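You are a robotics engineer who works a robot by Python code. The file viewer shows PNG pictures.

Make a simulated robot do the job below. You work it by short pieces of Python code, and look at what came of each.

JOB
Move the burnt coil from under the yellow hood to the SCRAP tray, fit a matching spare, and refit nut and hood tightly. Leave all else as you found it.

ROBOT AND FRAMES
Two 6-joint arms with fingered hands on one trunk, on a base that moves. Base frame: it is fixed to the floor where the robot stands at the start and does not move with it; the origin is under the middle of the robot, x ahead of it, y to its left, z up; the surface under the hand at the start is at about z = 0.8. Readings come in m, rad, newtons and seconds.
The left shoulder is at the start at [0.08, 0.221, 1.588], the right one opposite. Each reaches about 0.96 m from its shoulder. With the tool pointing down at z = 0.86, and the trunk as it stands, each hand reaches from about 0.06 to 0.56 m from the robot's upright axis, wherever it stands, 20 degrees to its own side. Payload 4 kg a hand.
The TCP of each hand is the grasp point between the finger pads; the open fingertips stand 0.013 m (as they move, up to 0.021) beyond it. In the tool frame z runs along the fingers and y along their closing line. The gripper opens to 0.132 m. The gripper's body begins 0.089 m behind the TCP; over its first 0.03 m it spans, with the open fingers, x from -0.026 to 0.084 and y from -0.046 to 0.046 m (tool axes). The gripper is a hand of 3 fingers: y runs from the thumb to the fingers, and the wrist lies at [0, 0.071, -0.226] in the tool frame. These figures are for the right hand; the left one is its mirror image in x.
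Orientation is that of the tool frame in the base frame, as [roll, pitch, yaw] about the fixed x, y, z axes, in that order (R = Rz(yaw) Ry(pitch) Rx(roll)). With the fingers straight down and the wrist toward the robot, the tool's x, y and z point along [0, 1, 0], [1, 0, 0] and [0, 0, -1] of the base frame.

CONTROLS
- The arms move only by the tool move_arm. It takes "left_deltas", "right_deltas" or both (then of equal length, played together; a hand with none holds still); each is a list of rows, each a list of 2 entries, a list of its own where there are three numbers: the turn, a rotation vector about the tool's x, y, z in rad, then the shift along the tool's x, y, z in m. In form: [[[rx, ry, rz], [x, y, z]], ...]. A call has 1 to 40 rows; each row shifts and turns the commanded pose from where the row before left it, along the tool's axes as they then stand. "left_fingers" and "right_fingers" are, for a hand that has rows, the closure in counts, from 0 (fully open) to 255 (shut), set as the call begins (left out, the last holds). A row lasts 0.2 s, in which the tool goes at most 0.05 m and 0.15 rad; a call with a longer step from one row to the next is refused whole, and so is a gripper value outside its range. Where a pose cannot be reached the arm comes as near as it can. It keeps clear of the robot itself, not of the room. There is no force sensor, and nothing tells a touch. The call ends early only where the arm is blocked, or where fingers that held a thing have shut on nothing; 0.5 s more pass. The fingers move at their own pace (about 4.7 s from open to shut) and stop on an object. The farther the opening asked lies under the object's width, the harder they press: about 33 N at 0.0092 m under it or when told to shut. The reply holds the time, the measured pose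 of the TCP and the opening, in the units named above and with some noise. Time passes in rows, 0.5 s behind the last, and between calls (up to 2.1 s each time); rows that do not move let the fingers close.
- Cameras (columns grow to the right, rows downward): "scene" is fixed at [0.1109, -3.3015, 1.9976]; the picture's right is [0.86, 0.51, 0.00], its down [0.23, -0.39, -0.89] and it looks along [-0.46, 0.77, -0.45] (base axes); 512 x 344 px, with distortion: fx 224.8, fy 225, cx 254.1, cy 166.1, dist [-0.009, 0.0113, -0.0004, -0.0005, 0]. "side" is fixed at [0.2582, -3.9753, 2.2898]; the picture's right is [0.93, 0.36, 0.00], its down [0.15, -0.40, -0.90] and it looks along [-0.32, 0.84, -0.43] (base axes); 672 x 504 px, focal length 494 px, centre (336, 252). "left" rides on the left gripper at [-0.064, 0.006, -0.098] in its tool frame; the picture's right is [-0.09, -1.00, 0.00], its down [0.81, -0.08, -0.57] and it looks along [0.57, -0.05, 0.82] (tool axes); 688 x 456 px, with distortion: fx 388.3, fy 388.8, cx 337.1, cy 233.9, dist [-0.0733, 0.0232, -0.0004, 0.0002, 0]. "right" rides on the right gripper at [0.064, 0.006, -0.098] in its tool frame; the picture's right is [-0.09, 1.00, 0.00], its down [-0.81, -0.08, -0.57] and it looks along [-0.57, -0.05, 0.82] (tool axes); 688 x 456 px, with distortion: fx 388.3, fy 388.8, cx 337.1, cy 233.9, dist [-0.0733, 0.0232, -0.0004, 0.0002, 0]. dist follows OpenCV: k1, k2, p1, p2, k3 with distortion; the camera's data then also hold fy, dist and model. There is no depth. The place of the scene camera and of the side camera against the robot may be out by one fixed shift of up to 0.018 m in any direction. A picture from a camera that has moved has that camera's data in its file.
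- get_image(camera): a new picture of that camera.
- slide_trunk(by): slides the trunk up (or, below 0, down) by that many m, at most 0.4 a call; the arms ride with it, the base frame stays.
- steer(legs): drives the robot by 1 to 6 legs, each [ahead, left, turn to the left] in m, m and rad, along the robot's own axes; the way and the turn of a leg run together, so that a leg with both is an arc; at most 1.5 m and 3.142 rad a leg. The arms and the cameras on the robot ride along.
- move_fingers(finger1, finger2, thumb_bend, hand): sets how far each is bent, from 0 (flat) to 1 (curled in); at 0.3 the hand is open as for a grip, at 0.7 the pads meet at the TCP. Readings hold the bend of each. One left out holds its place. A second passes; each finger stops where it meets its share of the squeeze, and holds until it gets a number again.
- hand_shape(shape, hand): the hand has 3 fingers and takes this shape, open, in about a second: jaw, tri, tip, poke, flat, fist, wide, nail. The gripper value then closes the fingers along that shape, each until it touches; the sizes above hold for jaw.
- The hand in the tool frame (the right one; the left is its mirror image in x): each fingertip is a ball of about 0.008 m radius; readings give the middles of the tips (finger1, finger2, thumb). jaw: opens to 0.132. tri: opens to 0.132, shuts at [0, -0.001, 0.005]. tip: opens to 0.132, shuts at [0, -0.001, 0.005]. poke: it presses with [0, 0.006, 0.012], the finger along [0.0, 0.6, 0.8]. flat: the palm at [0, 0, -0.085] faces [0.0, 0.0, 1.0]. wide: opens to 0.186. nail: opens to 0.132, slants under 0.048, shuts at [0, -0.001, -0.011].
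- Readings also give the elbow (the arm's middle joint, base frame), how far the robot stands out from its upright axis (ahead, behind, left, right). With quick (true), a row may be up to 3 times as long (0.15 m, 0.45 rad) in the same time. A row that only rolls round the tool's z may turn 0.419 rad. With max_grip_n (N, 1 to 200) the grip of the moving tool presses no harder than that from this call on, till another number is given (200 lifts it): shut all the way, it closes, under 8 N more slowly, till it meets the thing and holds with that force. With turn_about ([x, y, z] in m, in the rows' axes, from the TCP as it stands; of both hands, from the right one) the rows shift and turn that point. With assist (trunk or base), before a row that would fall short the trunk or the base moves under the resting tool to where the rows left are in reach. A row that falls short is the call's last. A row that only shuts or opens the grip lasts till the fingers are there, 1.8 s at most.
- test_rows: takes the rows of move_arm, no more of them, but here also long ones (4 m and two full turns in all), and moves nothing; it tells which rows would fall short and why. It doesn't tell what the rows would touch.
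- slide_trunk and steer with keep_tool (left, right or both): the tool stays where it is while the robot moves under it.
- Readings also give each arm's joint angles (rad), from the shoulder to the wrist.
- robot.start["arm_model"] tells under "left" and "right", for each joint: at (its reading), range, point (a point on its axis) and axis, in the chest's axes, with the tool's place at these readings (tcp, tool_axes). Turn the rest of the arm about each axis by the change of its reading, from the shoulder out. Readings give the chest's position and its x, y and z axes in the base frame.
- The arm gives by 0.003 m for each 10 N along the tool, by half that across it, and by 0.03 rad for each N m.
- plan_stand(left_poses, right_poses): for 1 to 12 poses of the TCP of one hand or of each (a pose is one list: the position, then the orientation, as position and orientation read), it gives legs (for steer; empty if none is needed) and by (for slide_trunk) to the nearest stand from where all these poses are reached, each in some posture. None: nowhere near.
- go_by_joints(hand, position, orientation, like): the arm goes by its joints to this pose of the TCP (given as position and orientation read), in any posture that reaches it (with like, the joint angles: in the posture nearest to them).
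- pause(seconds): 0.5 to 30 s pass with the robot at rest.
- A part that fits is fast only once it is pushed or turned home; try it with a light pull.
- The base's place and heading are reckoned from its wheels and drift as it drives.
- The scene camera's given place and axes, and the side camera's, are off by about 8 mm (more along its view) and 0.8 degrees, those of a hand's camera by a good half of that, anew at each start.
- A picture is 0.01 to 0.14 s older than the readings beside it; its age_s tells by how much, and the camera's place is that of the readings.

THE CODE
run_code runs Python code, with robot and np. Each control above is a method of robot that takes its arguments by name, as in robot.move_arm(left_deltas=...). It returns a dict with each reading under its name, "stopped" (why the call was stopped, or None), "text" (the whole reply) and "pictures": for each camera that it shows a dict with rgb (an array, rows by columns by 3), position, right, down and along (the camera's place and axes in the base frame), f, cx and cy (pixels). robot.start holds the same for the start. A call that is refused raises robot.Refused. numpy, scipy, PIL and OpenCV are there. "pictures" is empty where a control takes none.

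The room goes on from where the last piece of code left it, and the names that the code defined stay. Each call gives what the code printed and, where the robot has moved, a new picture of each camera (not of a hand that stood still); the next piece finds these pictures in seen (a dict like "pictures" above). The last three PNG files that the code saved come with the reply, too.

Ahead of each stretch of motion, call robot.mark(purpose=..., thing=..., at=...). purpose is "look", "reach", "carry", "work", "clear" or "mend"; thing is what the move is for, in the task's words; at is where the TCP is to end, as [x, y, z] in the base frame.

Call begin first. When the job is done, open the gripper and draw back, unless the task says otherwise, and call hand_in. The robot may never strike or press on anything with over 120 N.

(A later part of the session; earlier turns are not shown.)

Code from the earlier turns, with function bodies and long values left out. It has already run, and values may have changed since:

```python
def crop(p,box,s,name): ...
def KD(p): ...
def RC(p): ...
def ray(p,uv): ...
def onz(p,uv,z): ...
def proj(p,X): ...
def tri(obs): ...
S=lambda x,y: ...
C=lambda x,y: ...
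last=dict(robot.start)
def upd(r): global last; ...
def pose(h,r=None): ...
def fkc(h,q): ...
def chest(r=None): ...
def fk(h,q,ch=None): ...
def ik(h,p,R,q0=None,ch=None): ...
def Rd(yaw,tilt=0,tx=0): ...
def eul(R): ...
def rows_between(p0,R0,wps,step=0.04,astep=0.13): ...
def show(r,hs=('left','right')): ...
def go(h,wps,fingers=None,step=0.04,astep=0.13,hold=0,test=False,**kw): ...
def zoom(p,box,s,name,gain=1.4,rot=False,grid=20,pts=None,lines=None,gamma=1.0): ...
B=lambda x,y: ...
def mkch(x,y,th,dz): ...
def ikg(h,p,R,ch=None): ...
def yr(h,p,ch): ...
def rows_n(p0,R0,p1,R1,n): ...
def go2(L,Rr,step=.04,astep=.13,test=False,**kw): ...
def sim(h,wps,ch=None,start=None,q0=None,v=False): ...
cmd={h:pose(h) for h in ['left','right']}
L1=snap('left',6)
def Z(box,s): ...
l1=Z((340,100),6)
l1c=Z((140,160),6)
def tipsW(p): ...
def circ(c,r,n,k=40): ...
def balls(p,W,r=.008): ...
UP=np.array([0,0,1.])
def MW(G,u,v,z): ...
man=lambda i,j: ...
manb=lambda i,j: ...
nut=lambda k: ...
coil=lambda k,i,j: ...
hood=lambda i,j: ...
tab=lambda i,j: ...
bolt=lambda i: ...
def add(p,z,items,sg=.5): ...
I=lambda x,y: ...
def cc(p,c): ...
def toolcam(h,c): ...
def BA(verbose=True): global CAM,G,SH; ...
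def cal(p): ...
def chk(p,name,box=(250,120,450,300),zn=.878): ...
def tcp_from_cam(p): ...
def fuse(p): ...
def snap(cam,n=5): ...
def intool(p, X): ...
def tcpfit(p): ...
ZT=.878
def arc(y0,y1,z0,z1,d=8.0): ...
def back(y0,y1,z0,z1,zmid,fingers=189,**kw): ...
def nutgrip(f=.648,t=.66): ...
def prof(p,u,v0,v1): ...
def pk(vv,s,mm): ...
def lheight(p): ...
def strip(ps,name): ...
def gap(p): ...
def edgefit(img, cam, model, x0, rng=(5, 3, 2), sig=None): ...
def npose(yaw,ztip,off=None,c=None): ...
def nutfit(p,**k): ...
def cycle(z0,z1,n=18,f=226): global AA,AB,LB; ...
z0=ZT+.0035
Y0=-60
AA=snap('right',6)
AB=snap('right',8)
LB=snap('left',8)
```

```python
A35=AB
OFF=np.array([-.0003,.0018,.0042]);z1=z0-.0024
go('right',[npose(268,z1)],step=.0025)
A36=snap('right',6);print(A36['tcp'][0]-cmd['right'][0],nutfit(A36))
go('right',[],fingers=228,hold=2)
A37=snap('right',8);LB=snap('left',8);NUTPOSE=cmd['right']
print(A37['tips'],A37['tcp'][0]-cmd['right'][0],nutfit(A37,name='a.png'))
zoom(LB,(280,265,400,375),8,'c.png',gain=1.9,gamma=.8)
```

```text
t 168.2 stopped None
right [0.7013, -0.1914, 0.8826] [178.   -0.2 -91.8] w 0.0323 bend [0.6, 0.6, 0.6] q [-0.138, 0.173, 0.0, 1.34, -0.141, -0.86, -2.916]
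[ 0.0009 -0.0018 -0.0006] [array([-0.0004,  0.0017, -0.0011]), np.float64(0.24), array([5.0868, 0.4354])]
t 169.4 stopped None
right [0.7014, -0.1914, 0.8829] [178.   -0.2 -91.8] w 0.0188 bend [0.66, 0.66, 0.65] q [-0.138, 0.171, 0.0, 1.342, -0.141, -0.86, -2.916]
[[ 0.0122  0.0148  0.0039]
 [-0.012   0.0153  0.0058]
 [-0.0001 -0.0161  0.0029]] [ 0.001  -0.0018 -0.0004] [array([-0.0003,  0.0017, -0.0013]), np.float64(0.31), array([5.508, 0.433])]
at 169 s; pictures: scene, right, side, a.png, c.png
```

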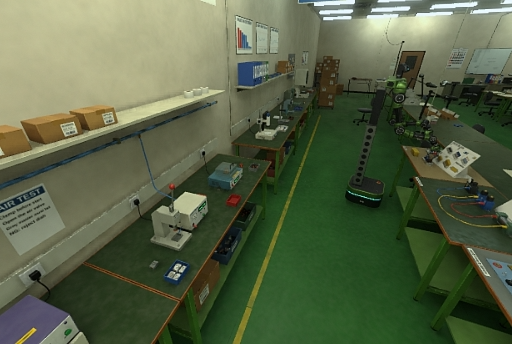

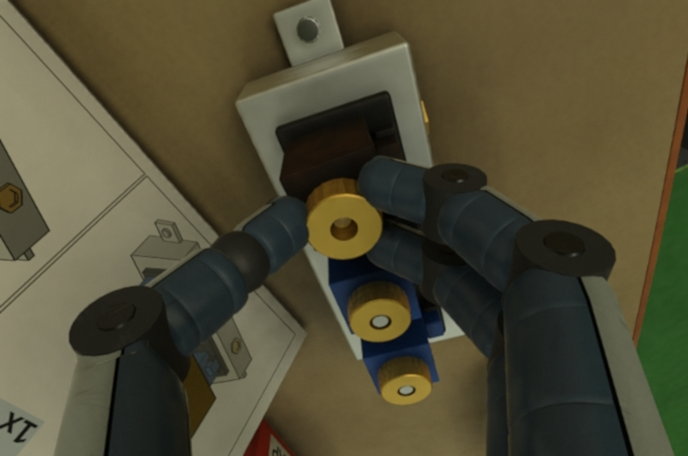

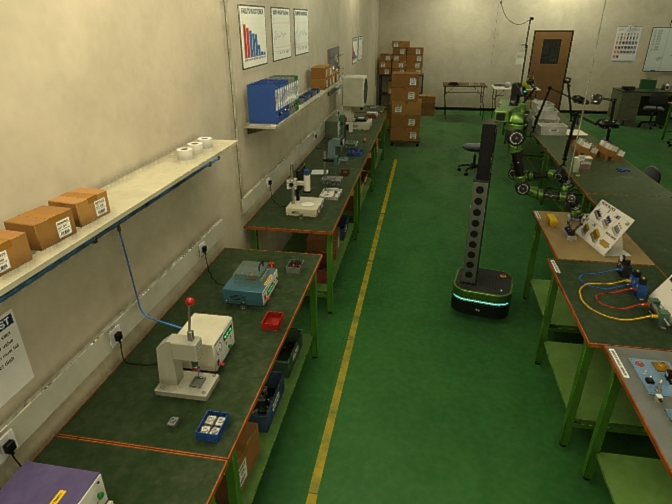

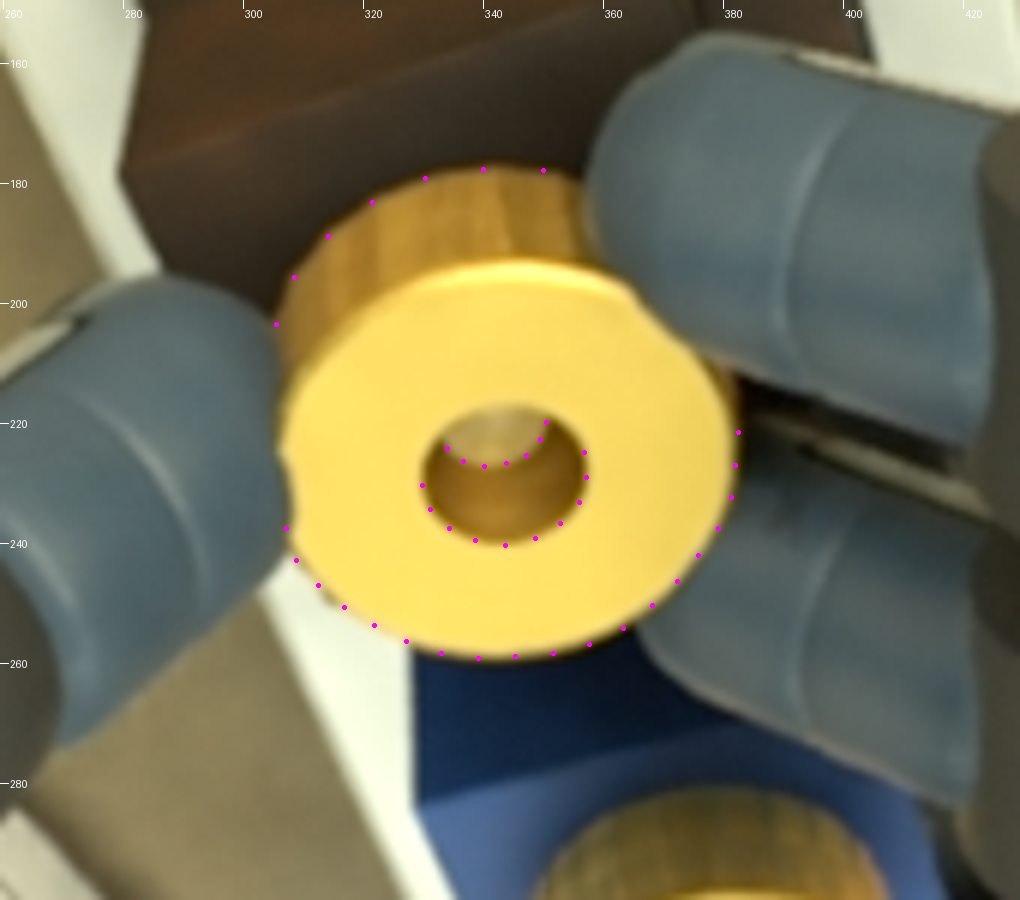

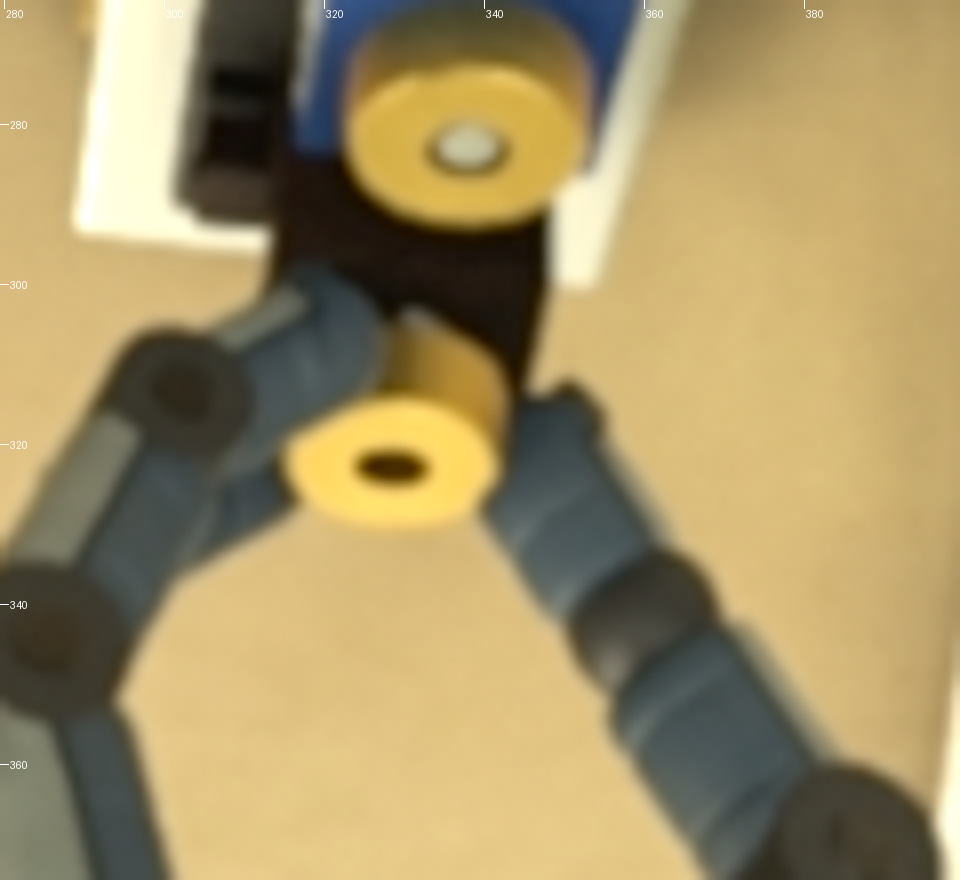

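```python
robot.mark(purpose='carry',thing='nut off its stem',at=npose(268,z1+.02)[0].tolist())
go('right',[npose(268,z1+.02)],step=.004)
A38=snap('right',8);LB=snap('left',8)
print(A38['tips'],A38['tcp'][0]-cmd['right'][0],nutfit(A38,stem=False,name='a.png'))
zoom(LB,(280,265,400,375),8,'c.png',gain=1.9,gamma=.8)
```

```text
t 171.0 stopped None
right [0.7023, -0.1921, 0.9039] [178.   -0.2 -91.6] w 0.0187 bend [0.66, 0.66, 0.65] q [-0.138, 0.164, 0.0, 1.41, -0.134, -0.922, -2.929]
[[ 0.0122  0.0148  0.0039]
 [-0.012   0.0153  0.0058]
 [-0.0001 -0.0161  0.0029]] [ 0.0013 -0.0022  0.001 ] [array([-0.0005,  0.0021, -0.0009]), np.float64(0.29)]
at 171 s; pictures: scene, right, side, a.png, c.png
```

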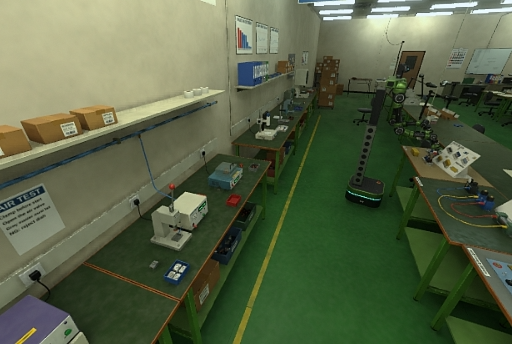

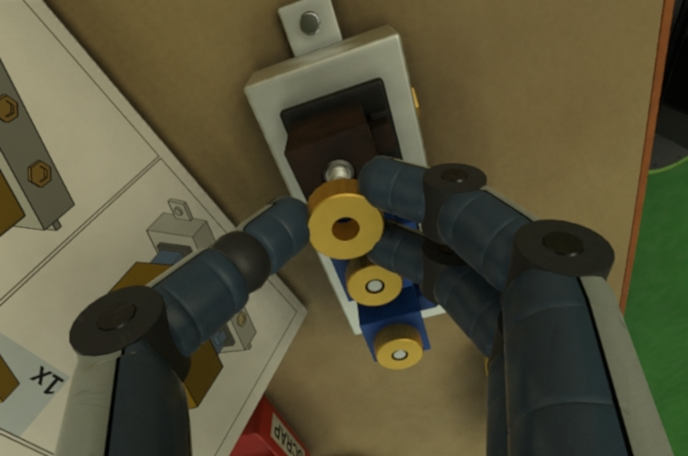

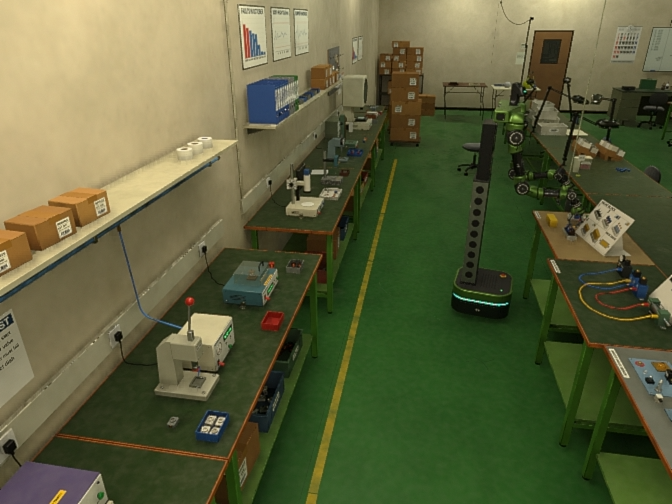

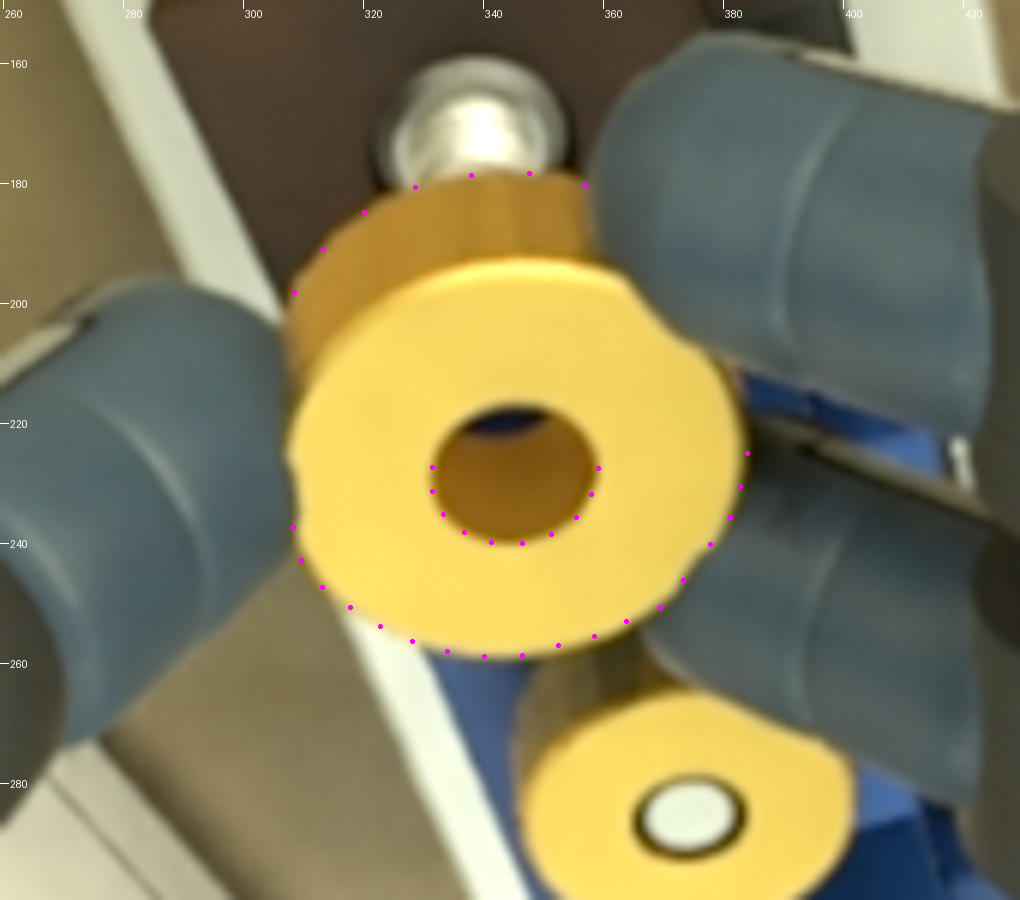

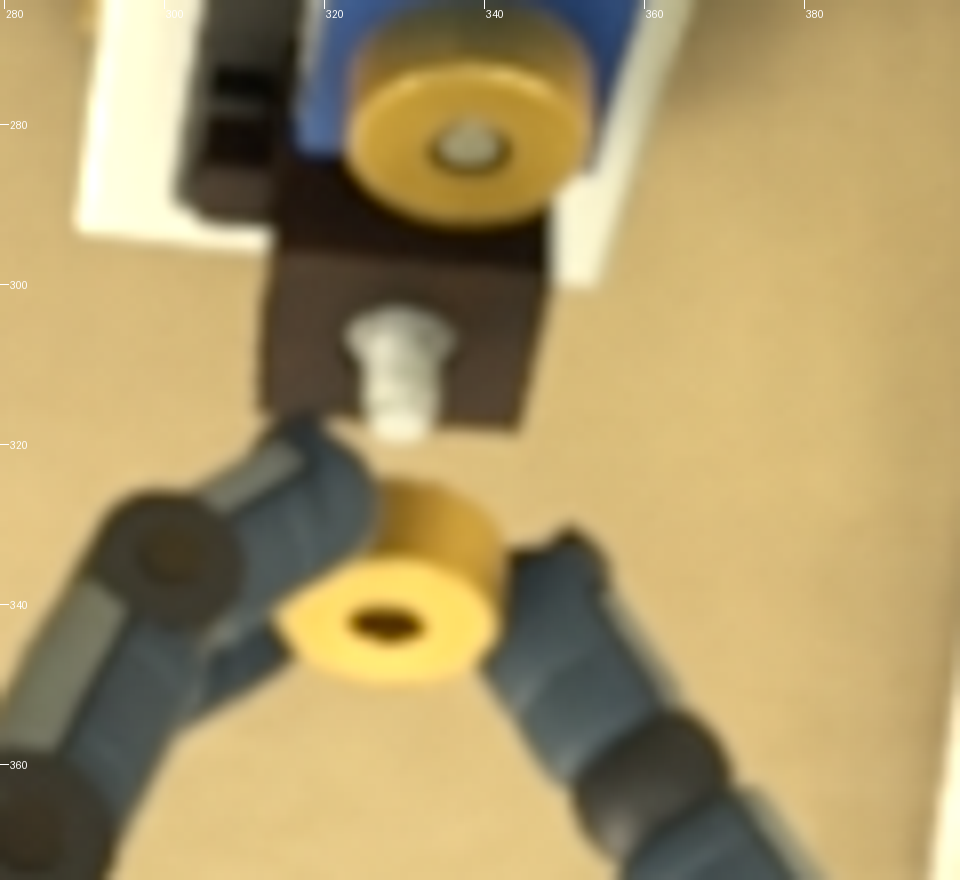

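```python
q1=cal(L1)
X=np.array([onz(q1,l1(*u),.837) for u in [(396,557),(667,530),(657,699),(410,724),(532,632)]]);print('blue',X,np.degrees(np.arctan2(*(X[3]+X[2]-X[0]-X[1])[[1,0]])),np.degrees(np.arctan2(*(X[1]+X[2]-X[0]-X[3])[[1,0]])))
print('blue bot',[onz(q1,l1(*u),.804) for u in [(376,380),(627,352)]])
for z in (.84,.845):
    X=np.array([onz(q1,l1c(*u),z) for u in [(75,325),(1045,290),(1140,762),(390,772)]]);print('scrap rim',X,X.mean(0))
print('scrap foot',[onz(q1,l1c(*u),.802) for u in [(165,122),(1065,75)]],onz(q1,l1c(440,595),.805))
c,Rc=chest();ch=(c-.125*UP,Rc)
for p,y in [([.70,-.1917,.862],-79),([.70,-.1917,.925],-79),([.83,.11,.835],-79),([.82,.11,.835],-65),([.82,.11,.92],-65)]:print(p,y,ikg('left',p,Rd(y),ch))
for p,y in [([.756,.247,.832],-164),([.756,.247,.9],-164),([.74,.33,.92],-135)]:print(p,y,ik('left',np.array(p),Rd(y),[.1,.4,0,1.2,-2.3,1.2,-1.9],ch))
print(ikg('right',[.66,-.39,.91],Rd(244,-15),ch))
L=[([.70,-.1917,1.04],Rd(-79))];Rr=[([.66,-.39,1.035],Rd(244,-15,-2))]
t=go2(L,Rr,test=True,step=.03)
```

```text
blue [[0.7484 0.2304 0.837 ]
 [0.7394 0.2605 0.837 ]
 [0.7693 0.2696 0.837 ]
 [0.7787 0.2398 0.837 ]
 [0.7591 0.2502 0.837 ]] 17.09144431453835 107.02929449280457
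blue bot [array([0.7508, 0.2311, 0.804 ]), array([0.7417, 0.2612, 0.804 ])]
scrap rim [[0.7949 0.0419 0.84  ]
 [0.7708 0.1667 0.84  ]
 [0.8868 0.189  0.84  ]
 [0.9112 0.0633 0.84  ]] [0.8409 0.1152 0.84  ]
scrap rim [[0.7884 0.0452 0.845 ]
 [0.7649 0.1667 0.845 ]
 [0.8778 0.1884 0.845 ]
 [0.9015 0.0661 0.845 ]] [0.8332 0.1166 0.845 ]
scrap foot [array([0.7962, 0.0422, 0.802 ]), array([0.7712, 0.1669, 0.802 ])] [0.9097 0.0645 0.805 ]
[0.7, -0.1917, 0.862] -79 (array([-0.7442,  0.6108,  0.    ,  0.9659, -0.5919, -1.1853, -2.0897]), np.float64(1.187490270794065e-14))
[0.7, -0.1917, 0.925] -79 (array([-0.7442,  0.6085,  0.    ,  1.1533, -0.5598, -1.3406, -2.1953]), np.float64(1.795663782652356e-10))
[0.83, 0.11, 0.835] -79 (array([-0.1707,  0.559 ,  0.    ,  0.9752, -0.297 , -0.8919, -2.67  ]), np.float64(4.564454799968364e-13))
[0.82, 0.11, 0.835] -65 (array([-0.2004,  0.553 ,  0.    ,  0.9852, -0.4714, -0.9993, -2.3583]), np.float64(2.2527306735861963e-08))
[0.82, 0.11, 0.92] -65 (array([-0.2005,  0.5483,  0.    ,  1.2407, -0.4179, -1.226 , -2.4783]), np.float64(1.8034537780396172e-14))
[0.756, 0.247, 0.832] -164 (array([ 0.2214,  0.493 ,  0.    ,  1.0756, -2.4452,  1.5334, -1.528 ]), np.float64(4.881770079762073e-12))
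[0.756, 0.247, 0.9] -164 (array([ 0.2213,  0.4905,  0.    ,  1.2777, -2.4402,  1.6863, -1.3996]), np.float64(1.008320969252537e-08))
[0.74, 0.33, 0.92] -135 (array([ 0.3615,  0.4239,  0.    ,  1.4421, -2.516 ,  1.5422, -1.0608]), np.float64(6.568562750714867e-12))
(array([ 0.4128,  0.0981,  0.    ,  1.8431,  0.1827, -1.2267, -3.0008]), np.float64(7.601740925664342e-06))
every row is in reach
left fingertips at the last pose, as now bent (base frame): [[0.655, -0.188, 1.035], [0.66, -0.212, 1.034], [0.745, -0.183, 1.036]]
right fingertips at the last pose, as now bent (base frame): [[0.643, -0.395, 1.029], [0.652, -0.374, 1.034], [0.676, -0.398, 1.032]]
at 171 s; pictures: scene, side
```

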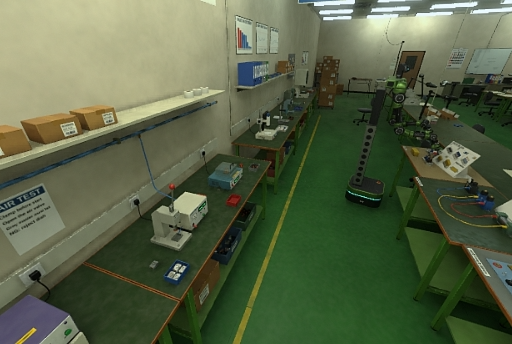

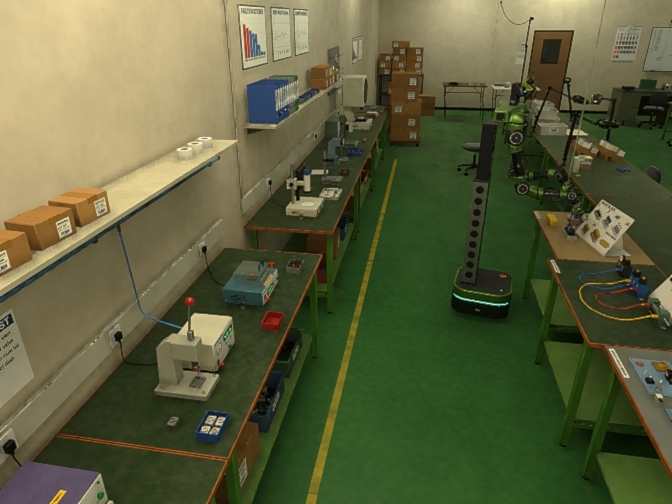

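```python
L=[([.6995,-.1917,1.035],Rd(-79))];Rr=[([.655,-.39,1.035],Rd(241,-15,-2))]
robot.mark(purpose='reach',thing='burnt coil',at=[.70,-.1917,.862])
r=go2(L,Rr,step=.03,left_fingers=150)
r=upd(robot.slide_trunk(by=-.125));show(r);print(last['chest position'])
for h in cmd: cmd[h]=(cmd[h][0]-.125*UP,cmd[h][1]);print(h,pose(h)[0]-cmd[h][0])
A39=snap('right',8);L39=snap('left',8)
q=cal(L39);N=nut(-1)(G)
def sq(c,hw,th,z): return np.array([[c[0]+hw*(i*np.cos(th)+j*np.sin(th)),c[1]+hw*(i*np.sin(th)-j*np.cos(th)),z] for i,j in[(-1,-1),(1,-1),(1,1),(-1,1),(-1,-1)]])
zoom(L39,(200,0,470,290),4,'a.png',gain=1.9,gamma=.8,lines=[proj(q,sq(N,.0158,G['th'],G['zc'])),proj(q,circ(N,.0032,UP))])
zoom(A39,(220,150,470,456),4,'b.png',gain=1.9,gamma=.8)
```

```text
t 174.1 stopped None
left [0.7, -0.193, 1.0344] [-179.7   -0.1  -79. ] w 0.0547 bend [0.54, 0.54, 0.53] q [-0.749, 0.585, 0.0, 1.154, -0.569, -1.319, -2.175]
right [0.6553, -0.3936, 1.0346] [ 178.3   15.  -118.7] w 0.0166 bend [0.66, 0.66, 0.65] q [0.415, 0.087, 0.0, 1.869, 0.155, -1.26, -2.957]
t 176.1 stopped None
left [0.6995, -0.1916, 0.91] [-180.     0.1  -78.9] w 0.0547 bend [0.54, 0.54, 0.53] q [-0.747, 0.586, 0.0, 1.155, -0.567, -1.325, -2.178]
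right [0.655, -0.3933, 0.9099] [ 178.3   15.  -118.7] w 0.0166 bend [0.66, 0.66, 0.65] q [0.415, 0.087, 0.0, 1.873, 0.155, -1.262, -2.957]
[0.1255, -0.0317, 1.4075]
left [0.     0.0001 0.    ]
right [ 0.     -0.0033 -0.0001]
at 176 s; pictures: scene, right, left, side, a.png, b.png
```

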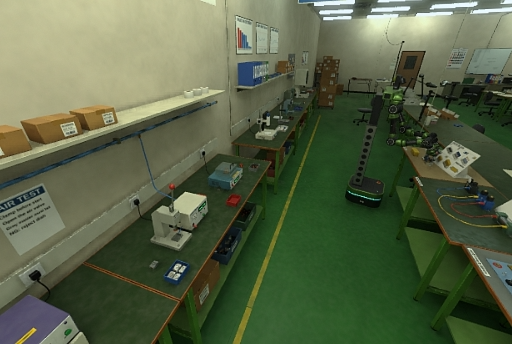

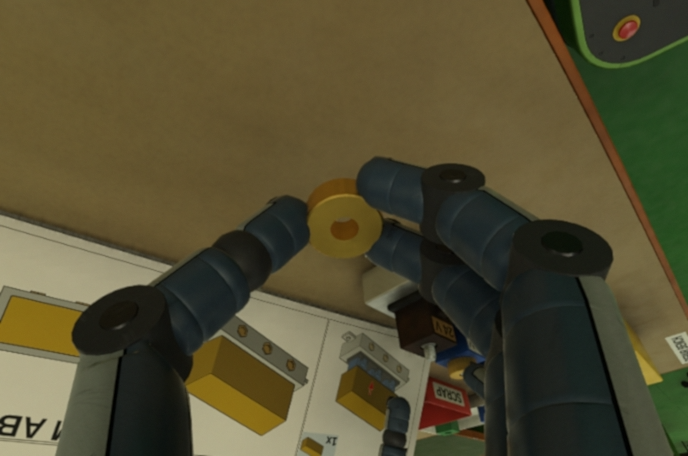

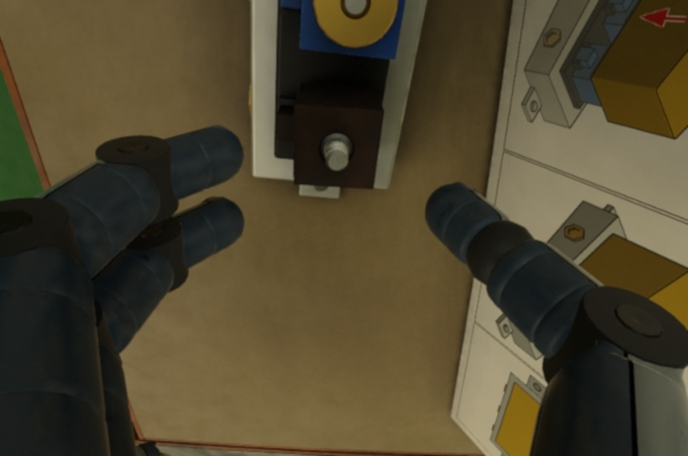

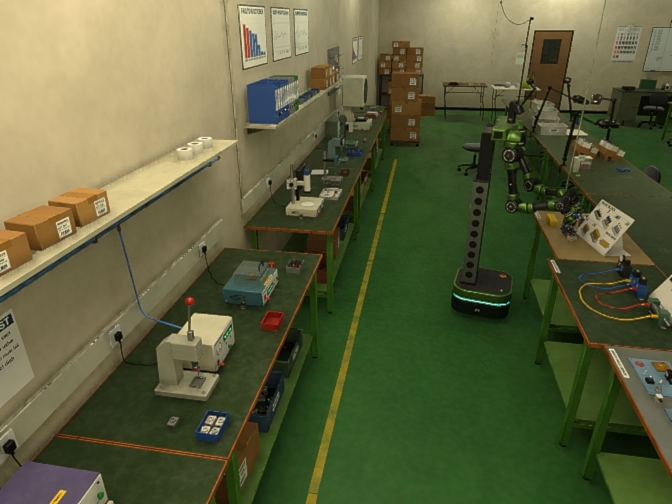

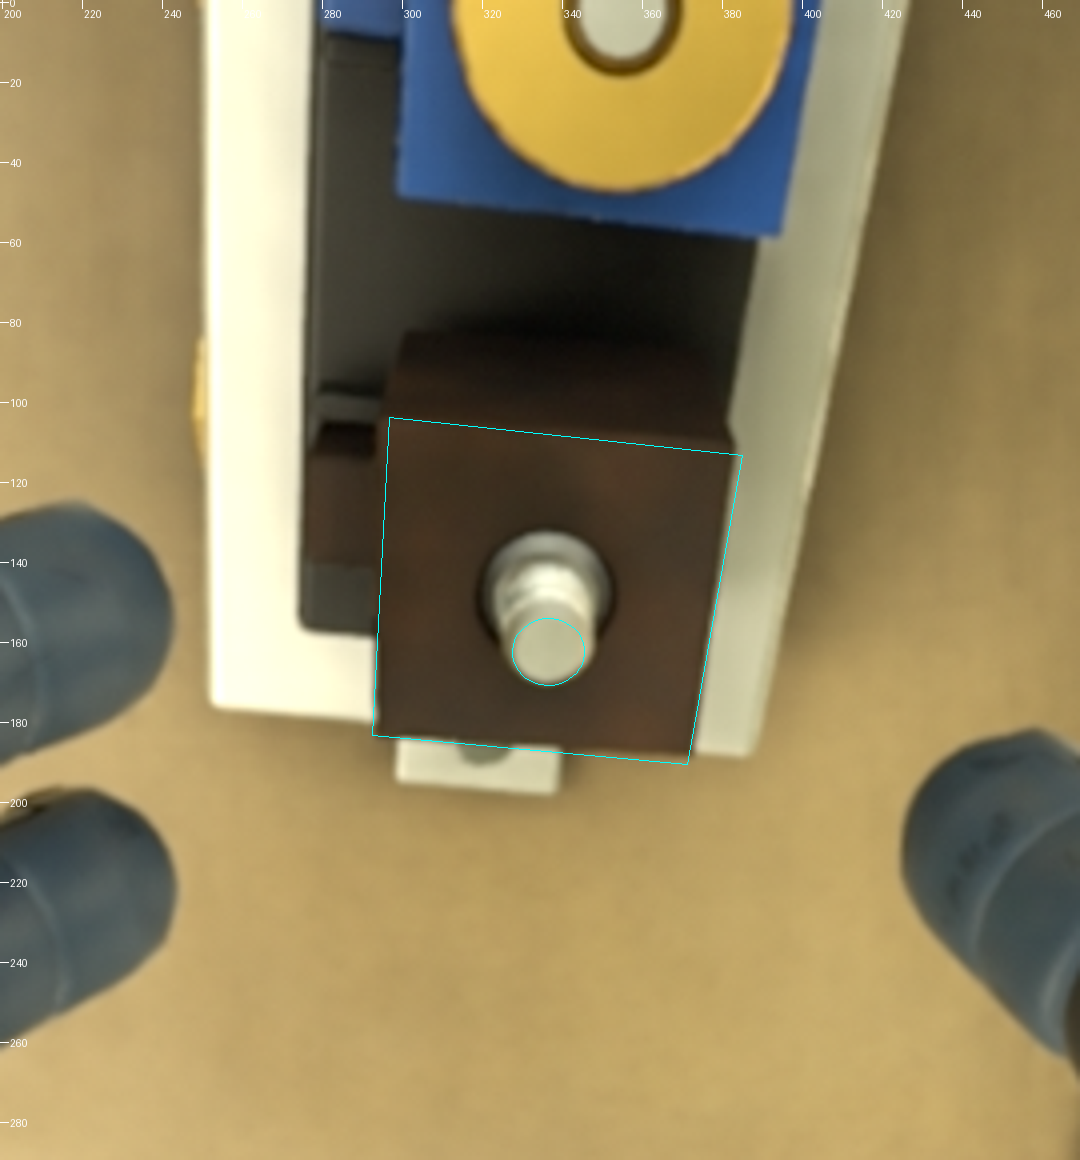

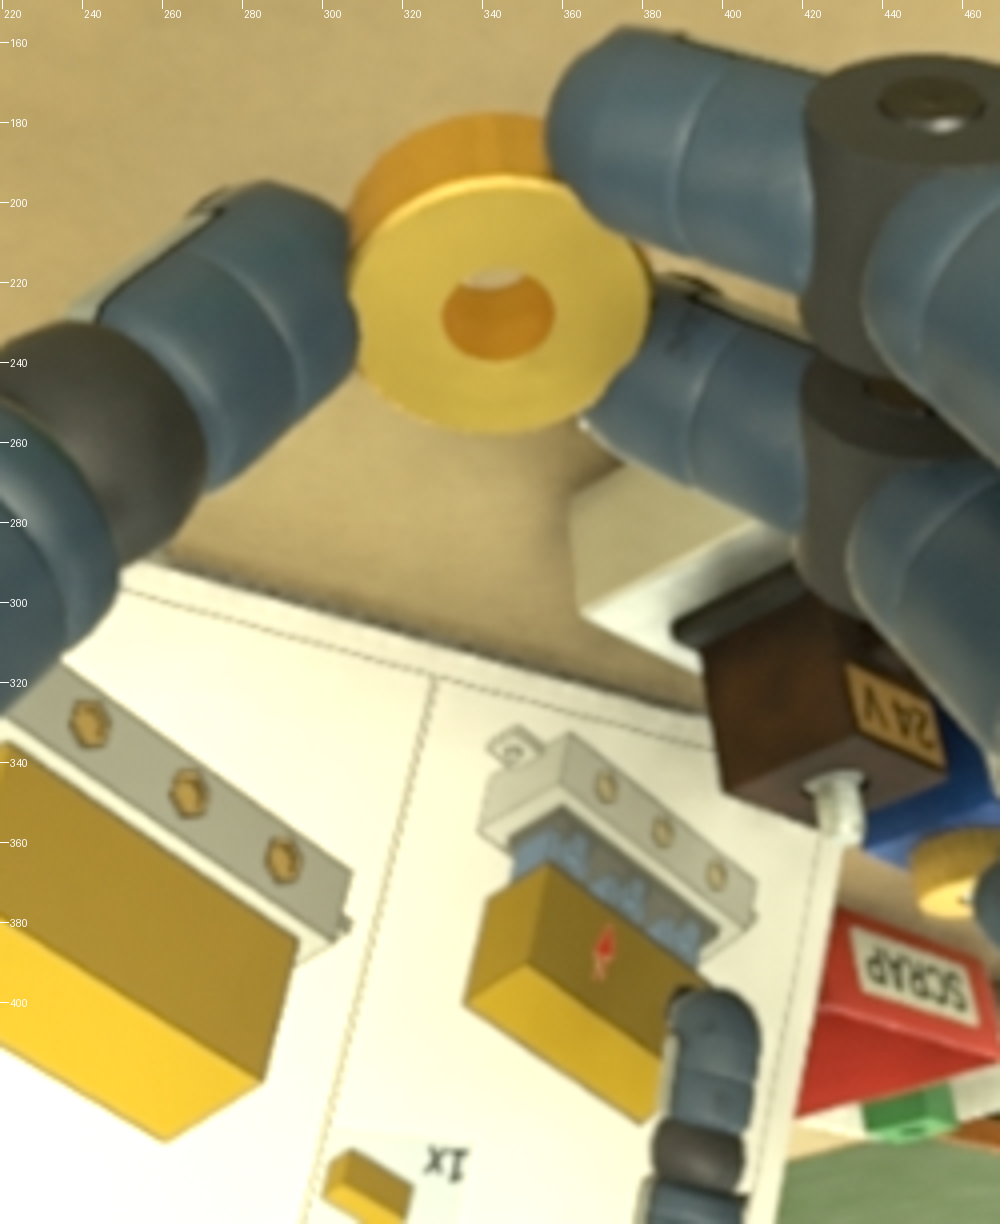

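```python
RCo=Rd(-76.5,0,-2);CG=np.array([.7005,-.1917,.8632])
go('left',[(CG,RCo)],step=.016)
L40=snap('left',8)
go('left',[],fingers=255,hold=1,max_grip_n=14)
L41=snap('left',8);print(L41['tips'],L41['tcp'][0]-CG)
robot.mark(purpose='work',thing='draw the burnt coil off its stem',at=(CG+.058*UP).tolist())
go('left',[(CG+.02*UP,RCo)],step=.005)
L42=snap('left',8);A42=snap('right',8);print(L42['tips'],L42['tcp'][0]-cmd['left'][0],A42['tips'])
zoom(L41,(200,100,470,320),4,'a.png',gain=1.9,gamma=.8)
zoom(L42,(200,100,470,320),4,'b.png',gain=1.9,gamma=.8)
zoom(A42,(220,150,500,456),4,'c.png',gain=1.9,gamma=.8)
```

```text
t 177.9 stopped None
left [0.7003, -0.1918, 0.8632] [177.9   0.2 -76.4] w 0.0547 bend [0.54, 0.54, 0.53] q [-0.738, 0.613, 0.0, 0.981, -0.571, -1.237, -2.077]
t 179.6 stopped None
left [0.7011, -0.1906, 0.8617] [177.9   0.2 -76.4] w 0.0276 bend [0.62, 0.62, 0.62] q [-0.737, 0.614, 0.0, 0.979, -0.571, -1.236, -2.077]
[[-0.0124  0.0224  0.005 ]
 [ 0.012   0.0219  0.0044]
 [-0.0004 -0.022   0.0042]] [-0.0002  0.0008 -0.001 ]
t 180.8 stopped None
left [0.7011, -0.1912, 0.8821] [177.9   0.2 -76.4] w 0.0275 bend [0.62, 0.62, 0.62] q [-0.738, 0.613, 0.0, 1.035, -0.562, -1.283, -2.107]
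[[-0.0124  0.0224  0.005 ]
 [ 0.012   0.0219  0.0044]
 [-0.0004 -0.022   0.0042]] [ 0.0003  0.0003 -0.0016] [[ 0.0123  0.0149  0.0041]
 [-0.0113  0.0152  0.0051]
 [-0.0006 -0.0161  0.0043]]
at 181 s; pictures: scene, left, side, a.png, b.png, c.png
```

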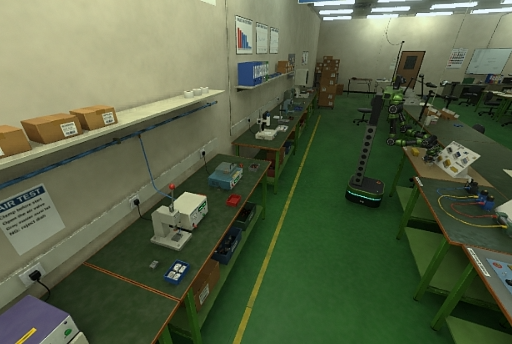

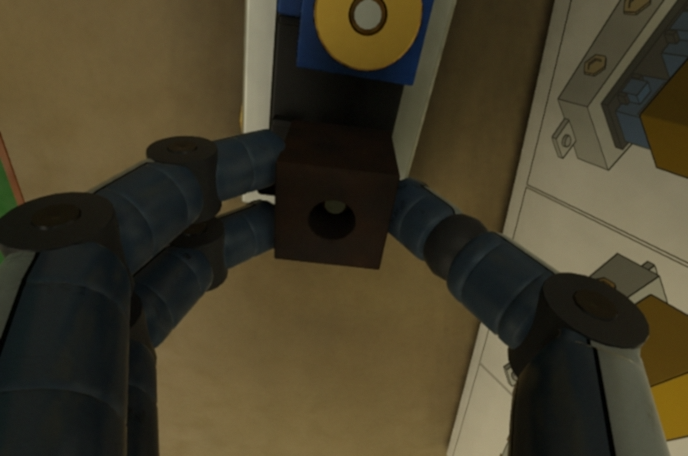

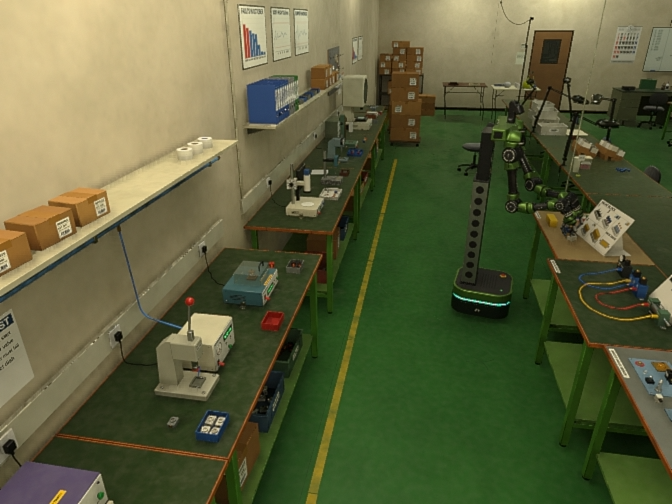

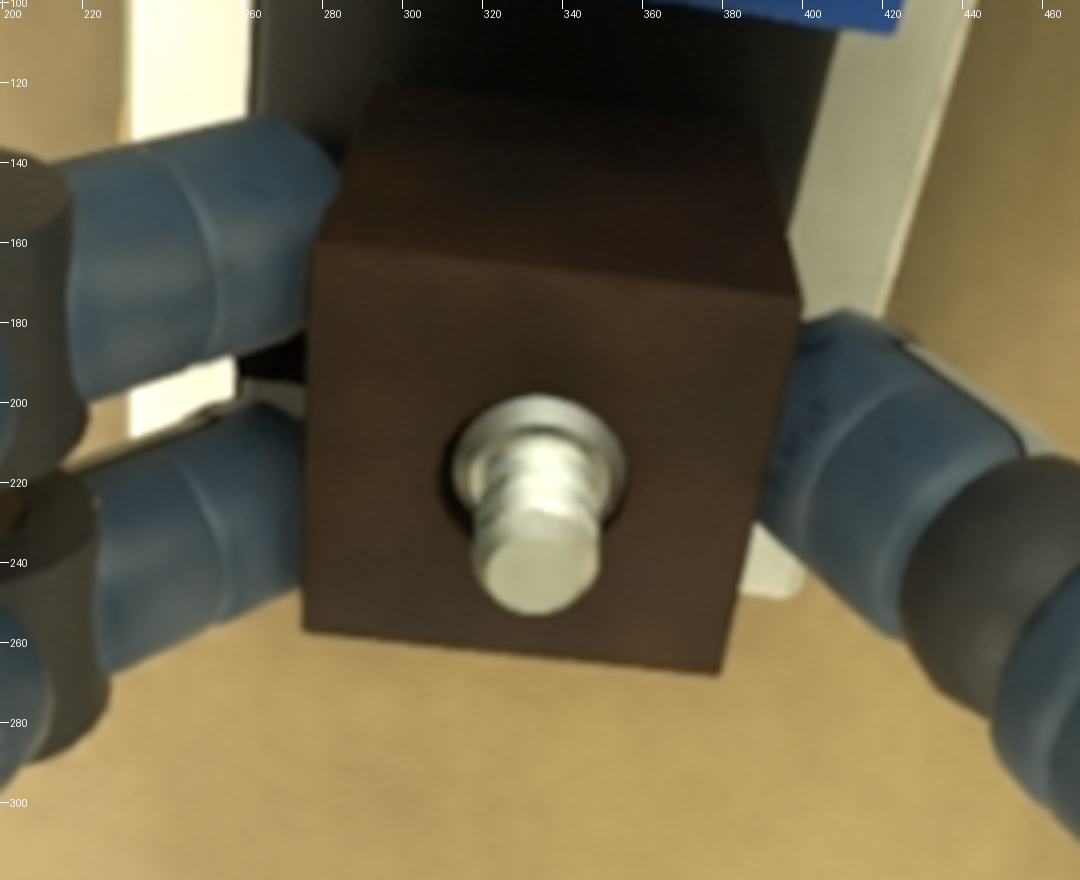

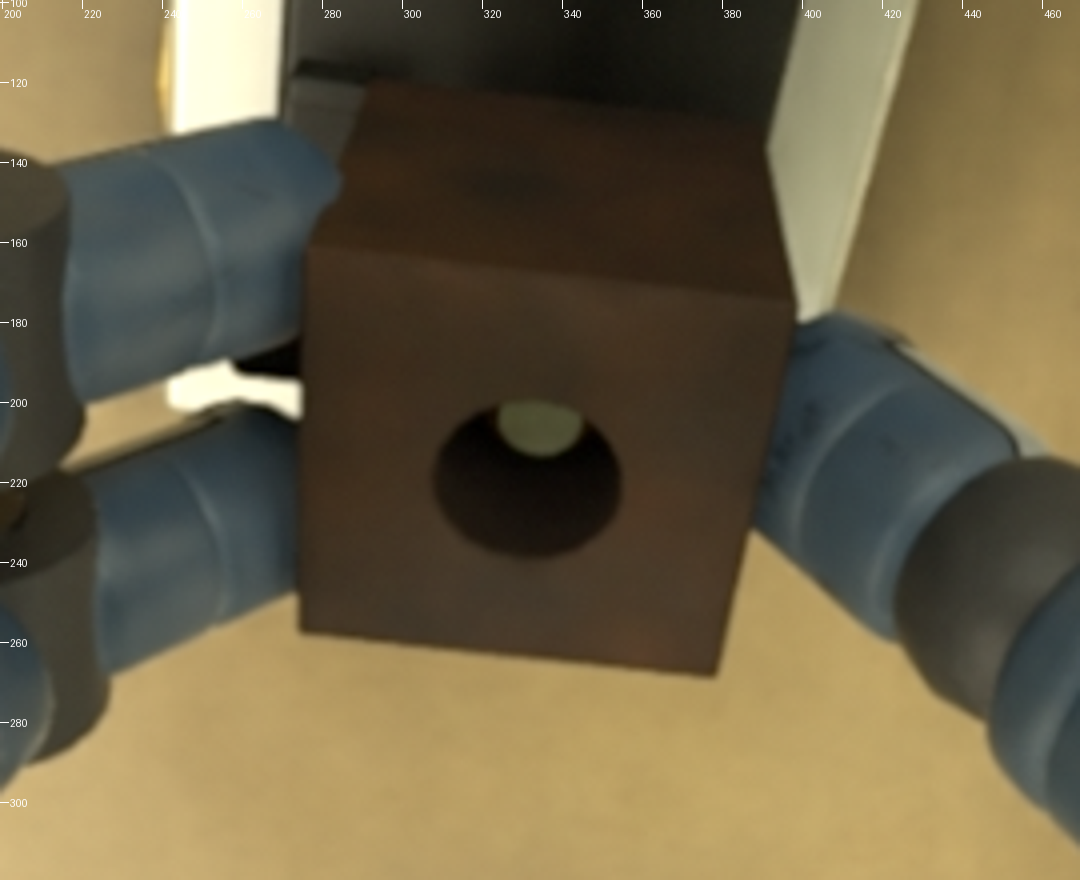

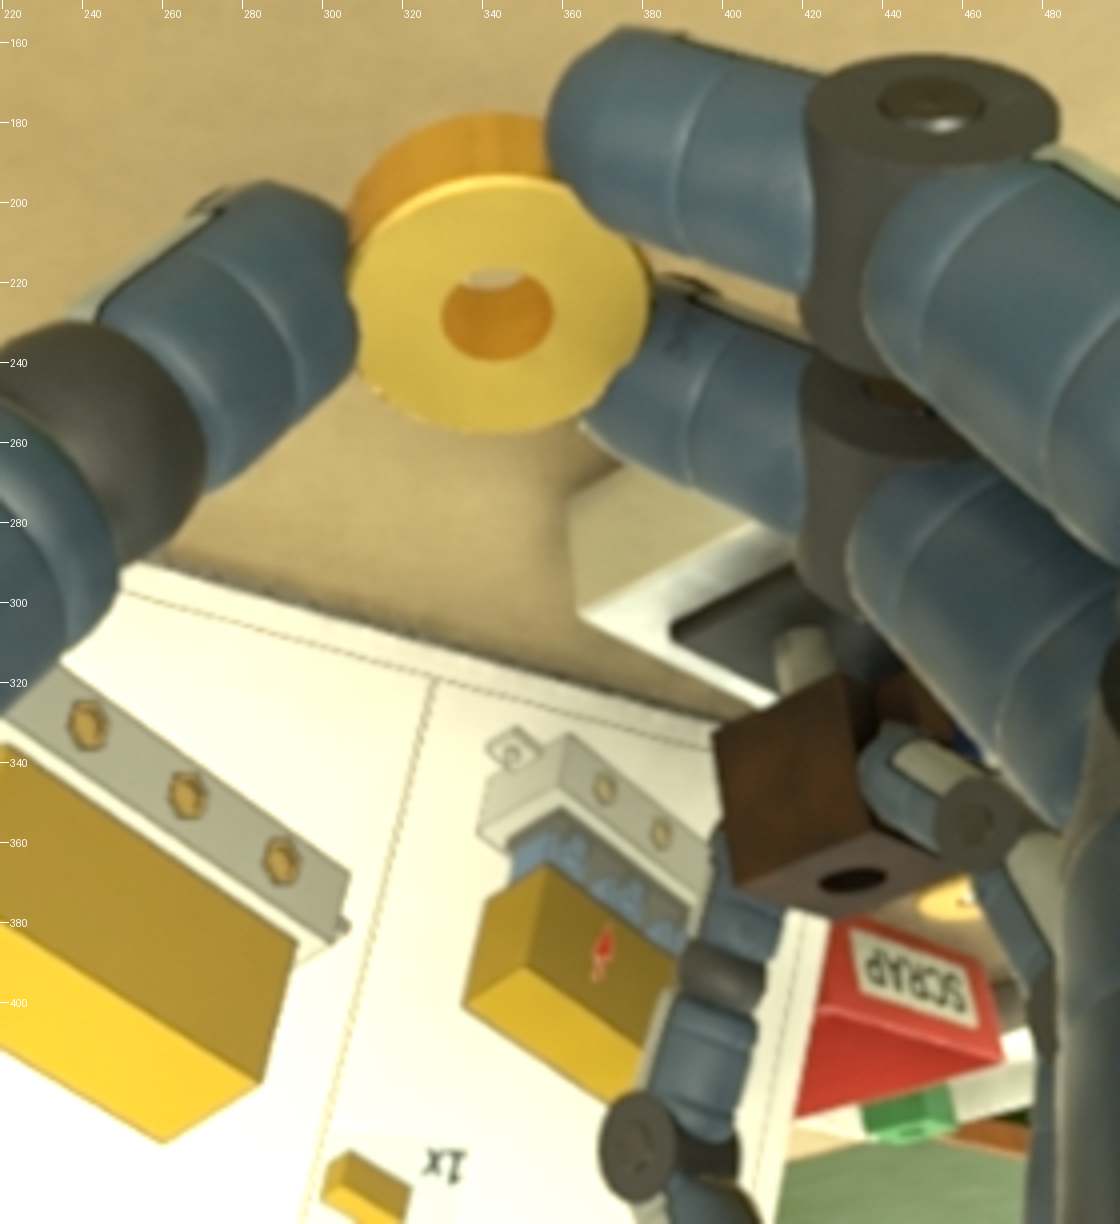

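```python
SC=np.array([.837,.115,.8335])
w=[(CG+.06*UP,RCo,.01),([.675,-.05,.93],RCo),([.715,.055,.92],RCo),([.83,.112,.895],RCo),(SC+.012*UP,RCo,.025),(SC,RCo,.005)]
sim('left',w)
robot.mark(purpose='carry',thing='burnt coil to the SCRAP tray',at=SC.tolist())
go('left',w)
L43=snap('left',6);A43=snap('right',8)
zoom(A43,(300,150,500,400),5,'c.png',gain=1.9,gamma=.8)
```

```text
n 21 maxerr 0.0 min [-0.74  0.29  0.    0.9  -0.55 -1.46 -2.7 ] max [-0.16  0.62  0.    1.65 -0.27 -0.91 -2.12]
t 185.6 stopped None
left [0.8359, 0.1147, 0.833] [177.9   0.2 -76.4] w 0.0275 bend [0.62, 0.62, 0.62] q [-0.157, 0.592, 0.0, 0.93, -0.304, -0.92, -2.639]
at 186 s; pictures: scene, left, side, c.png
```

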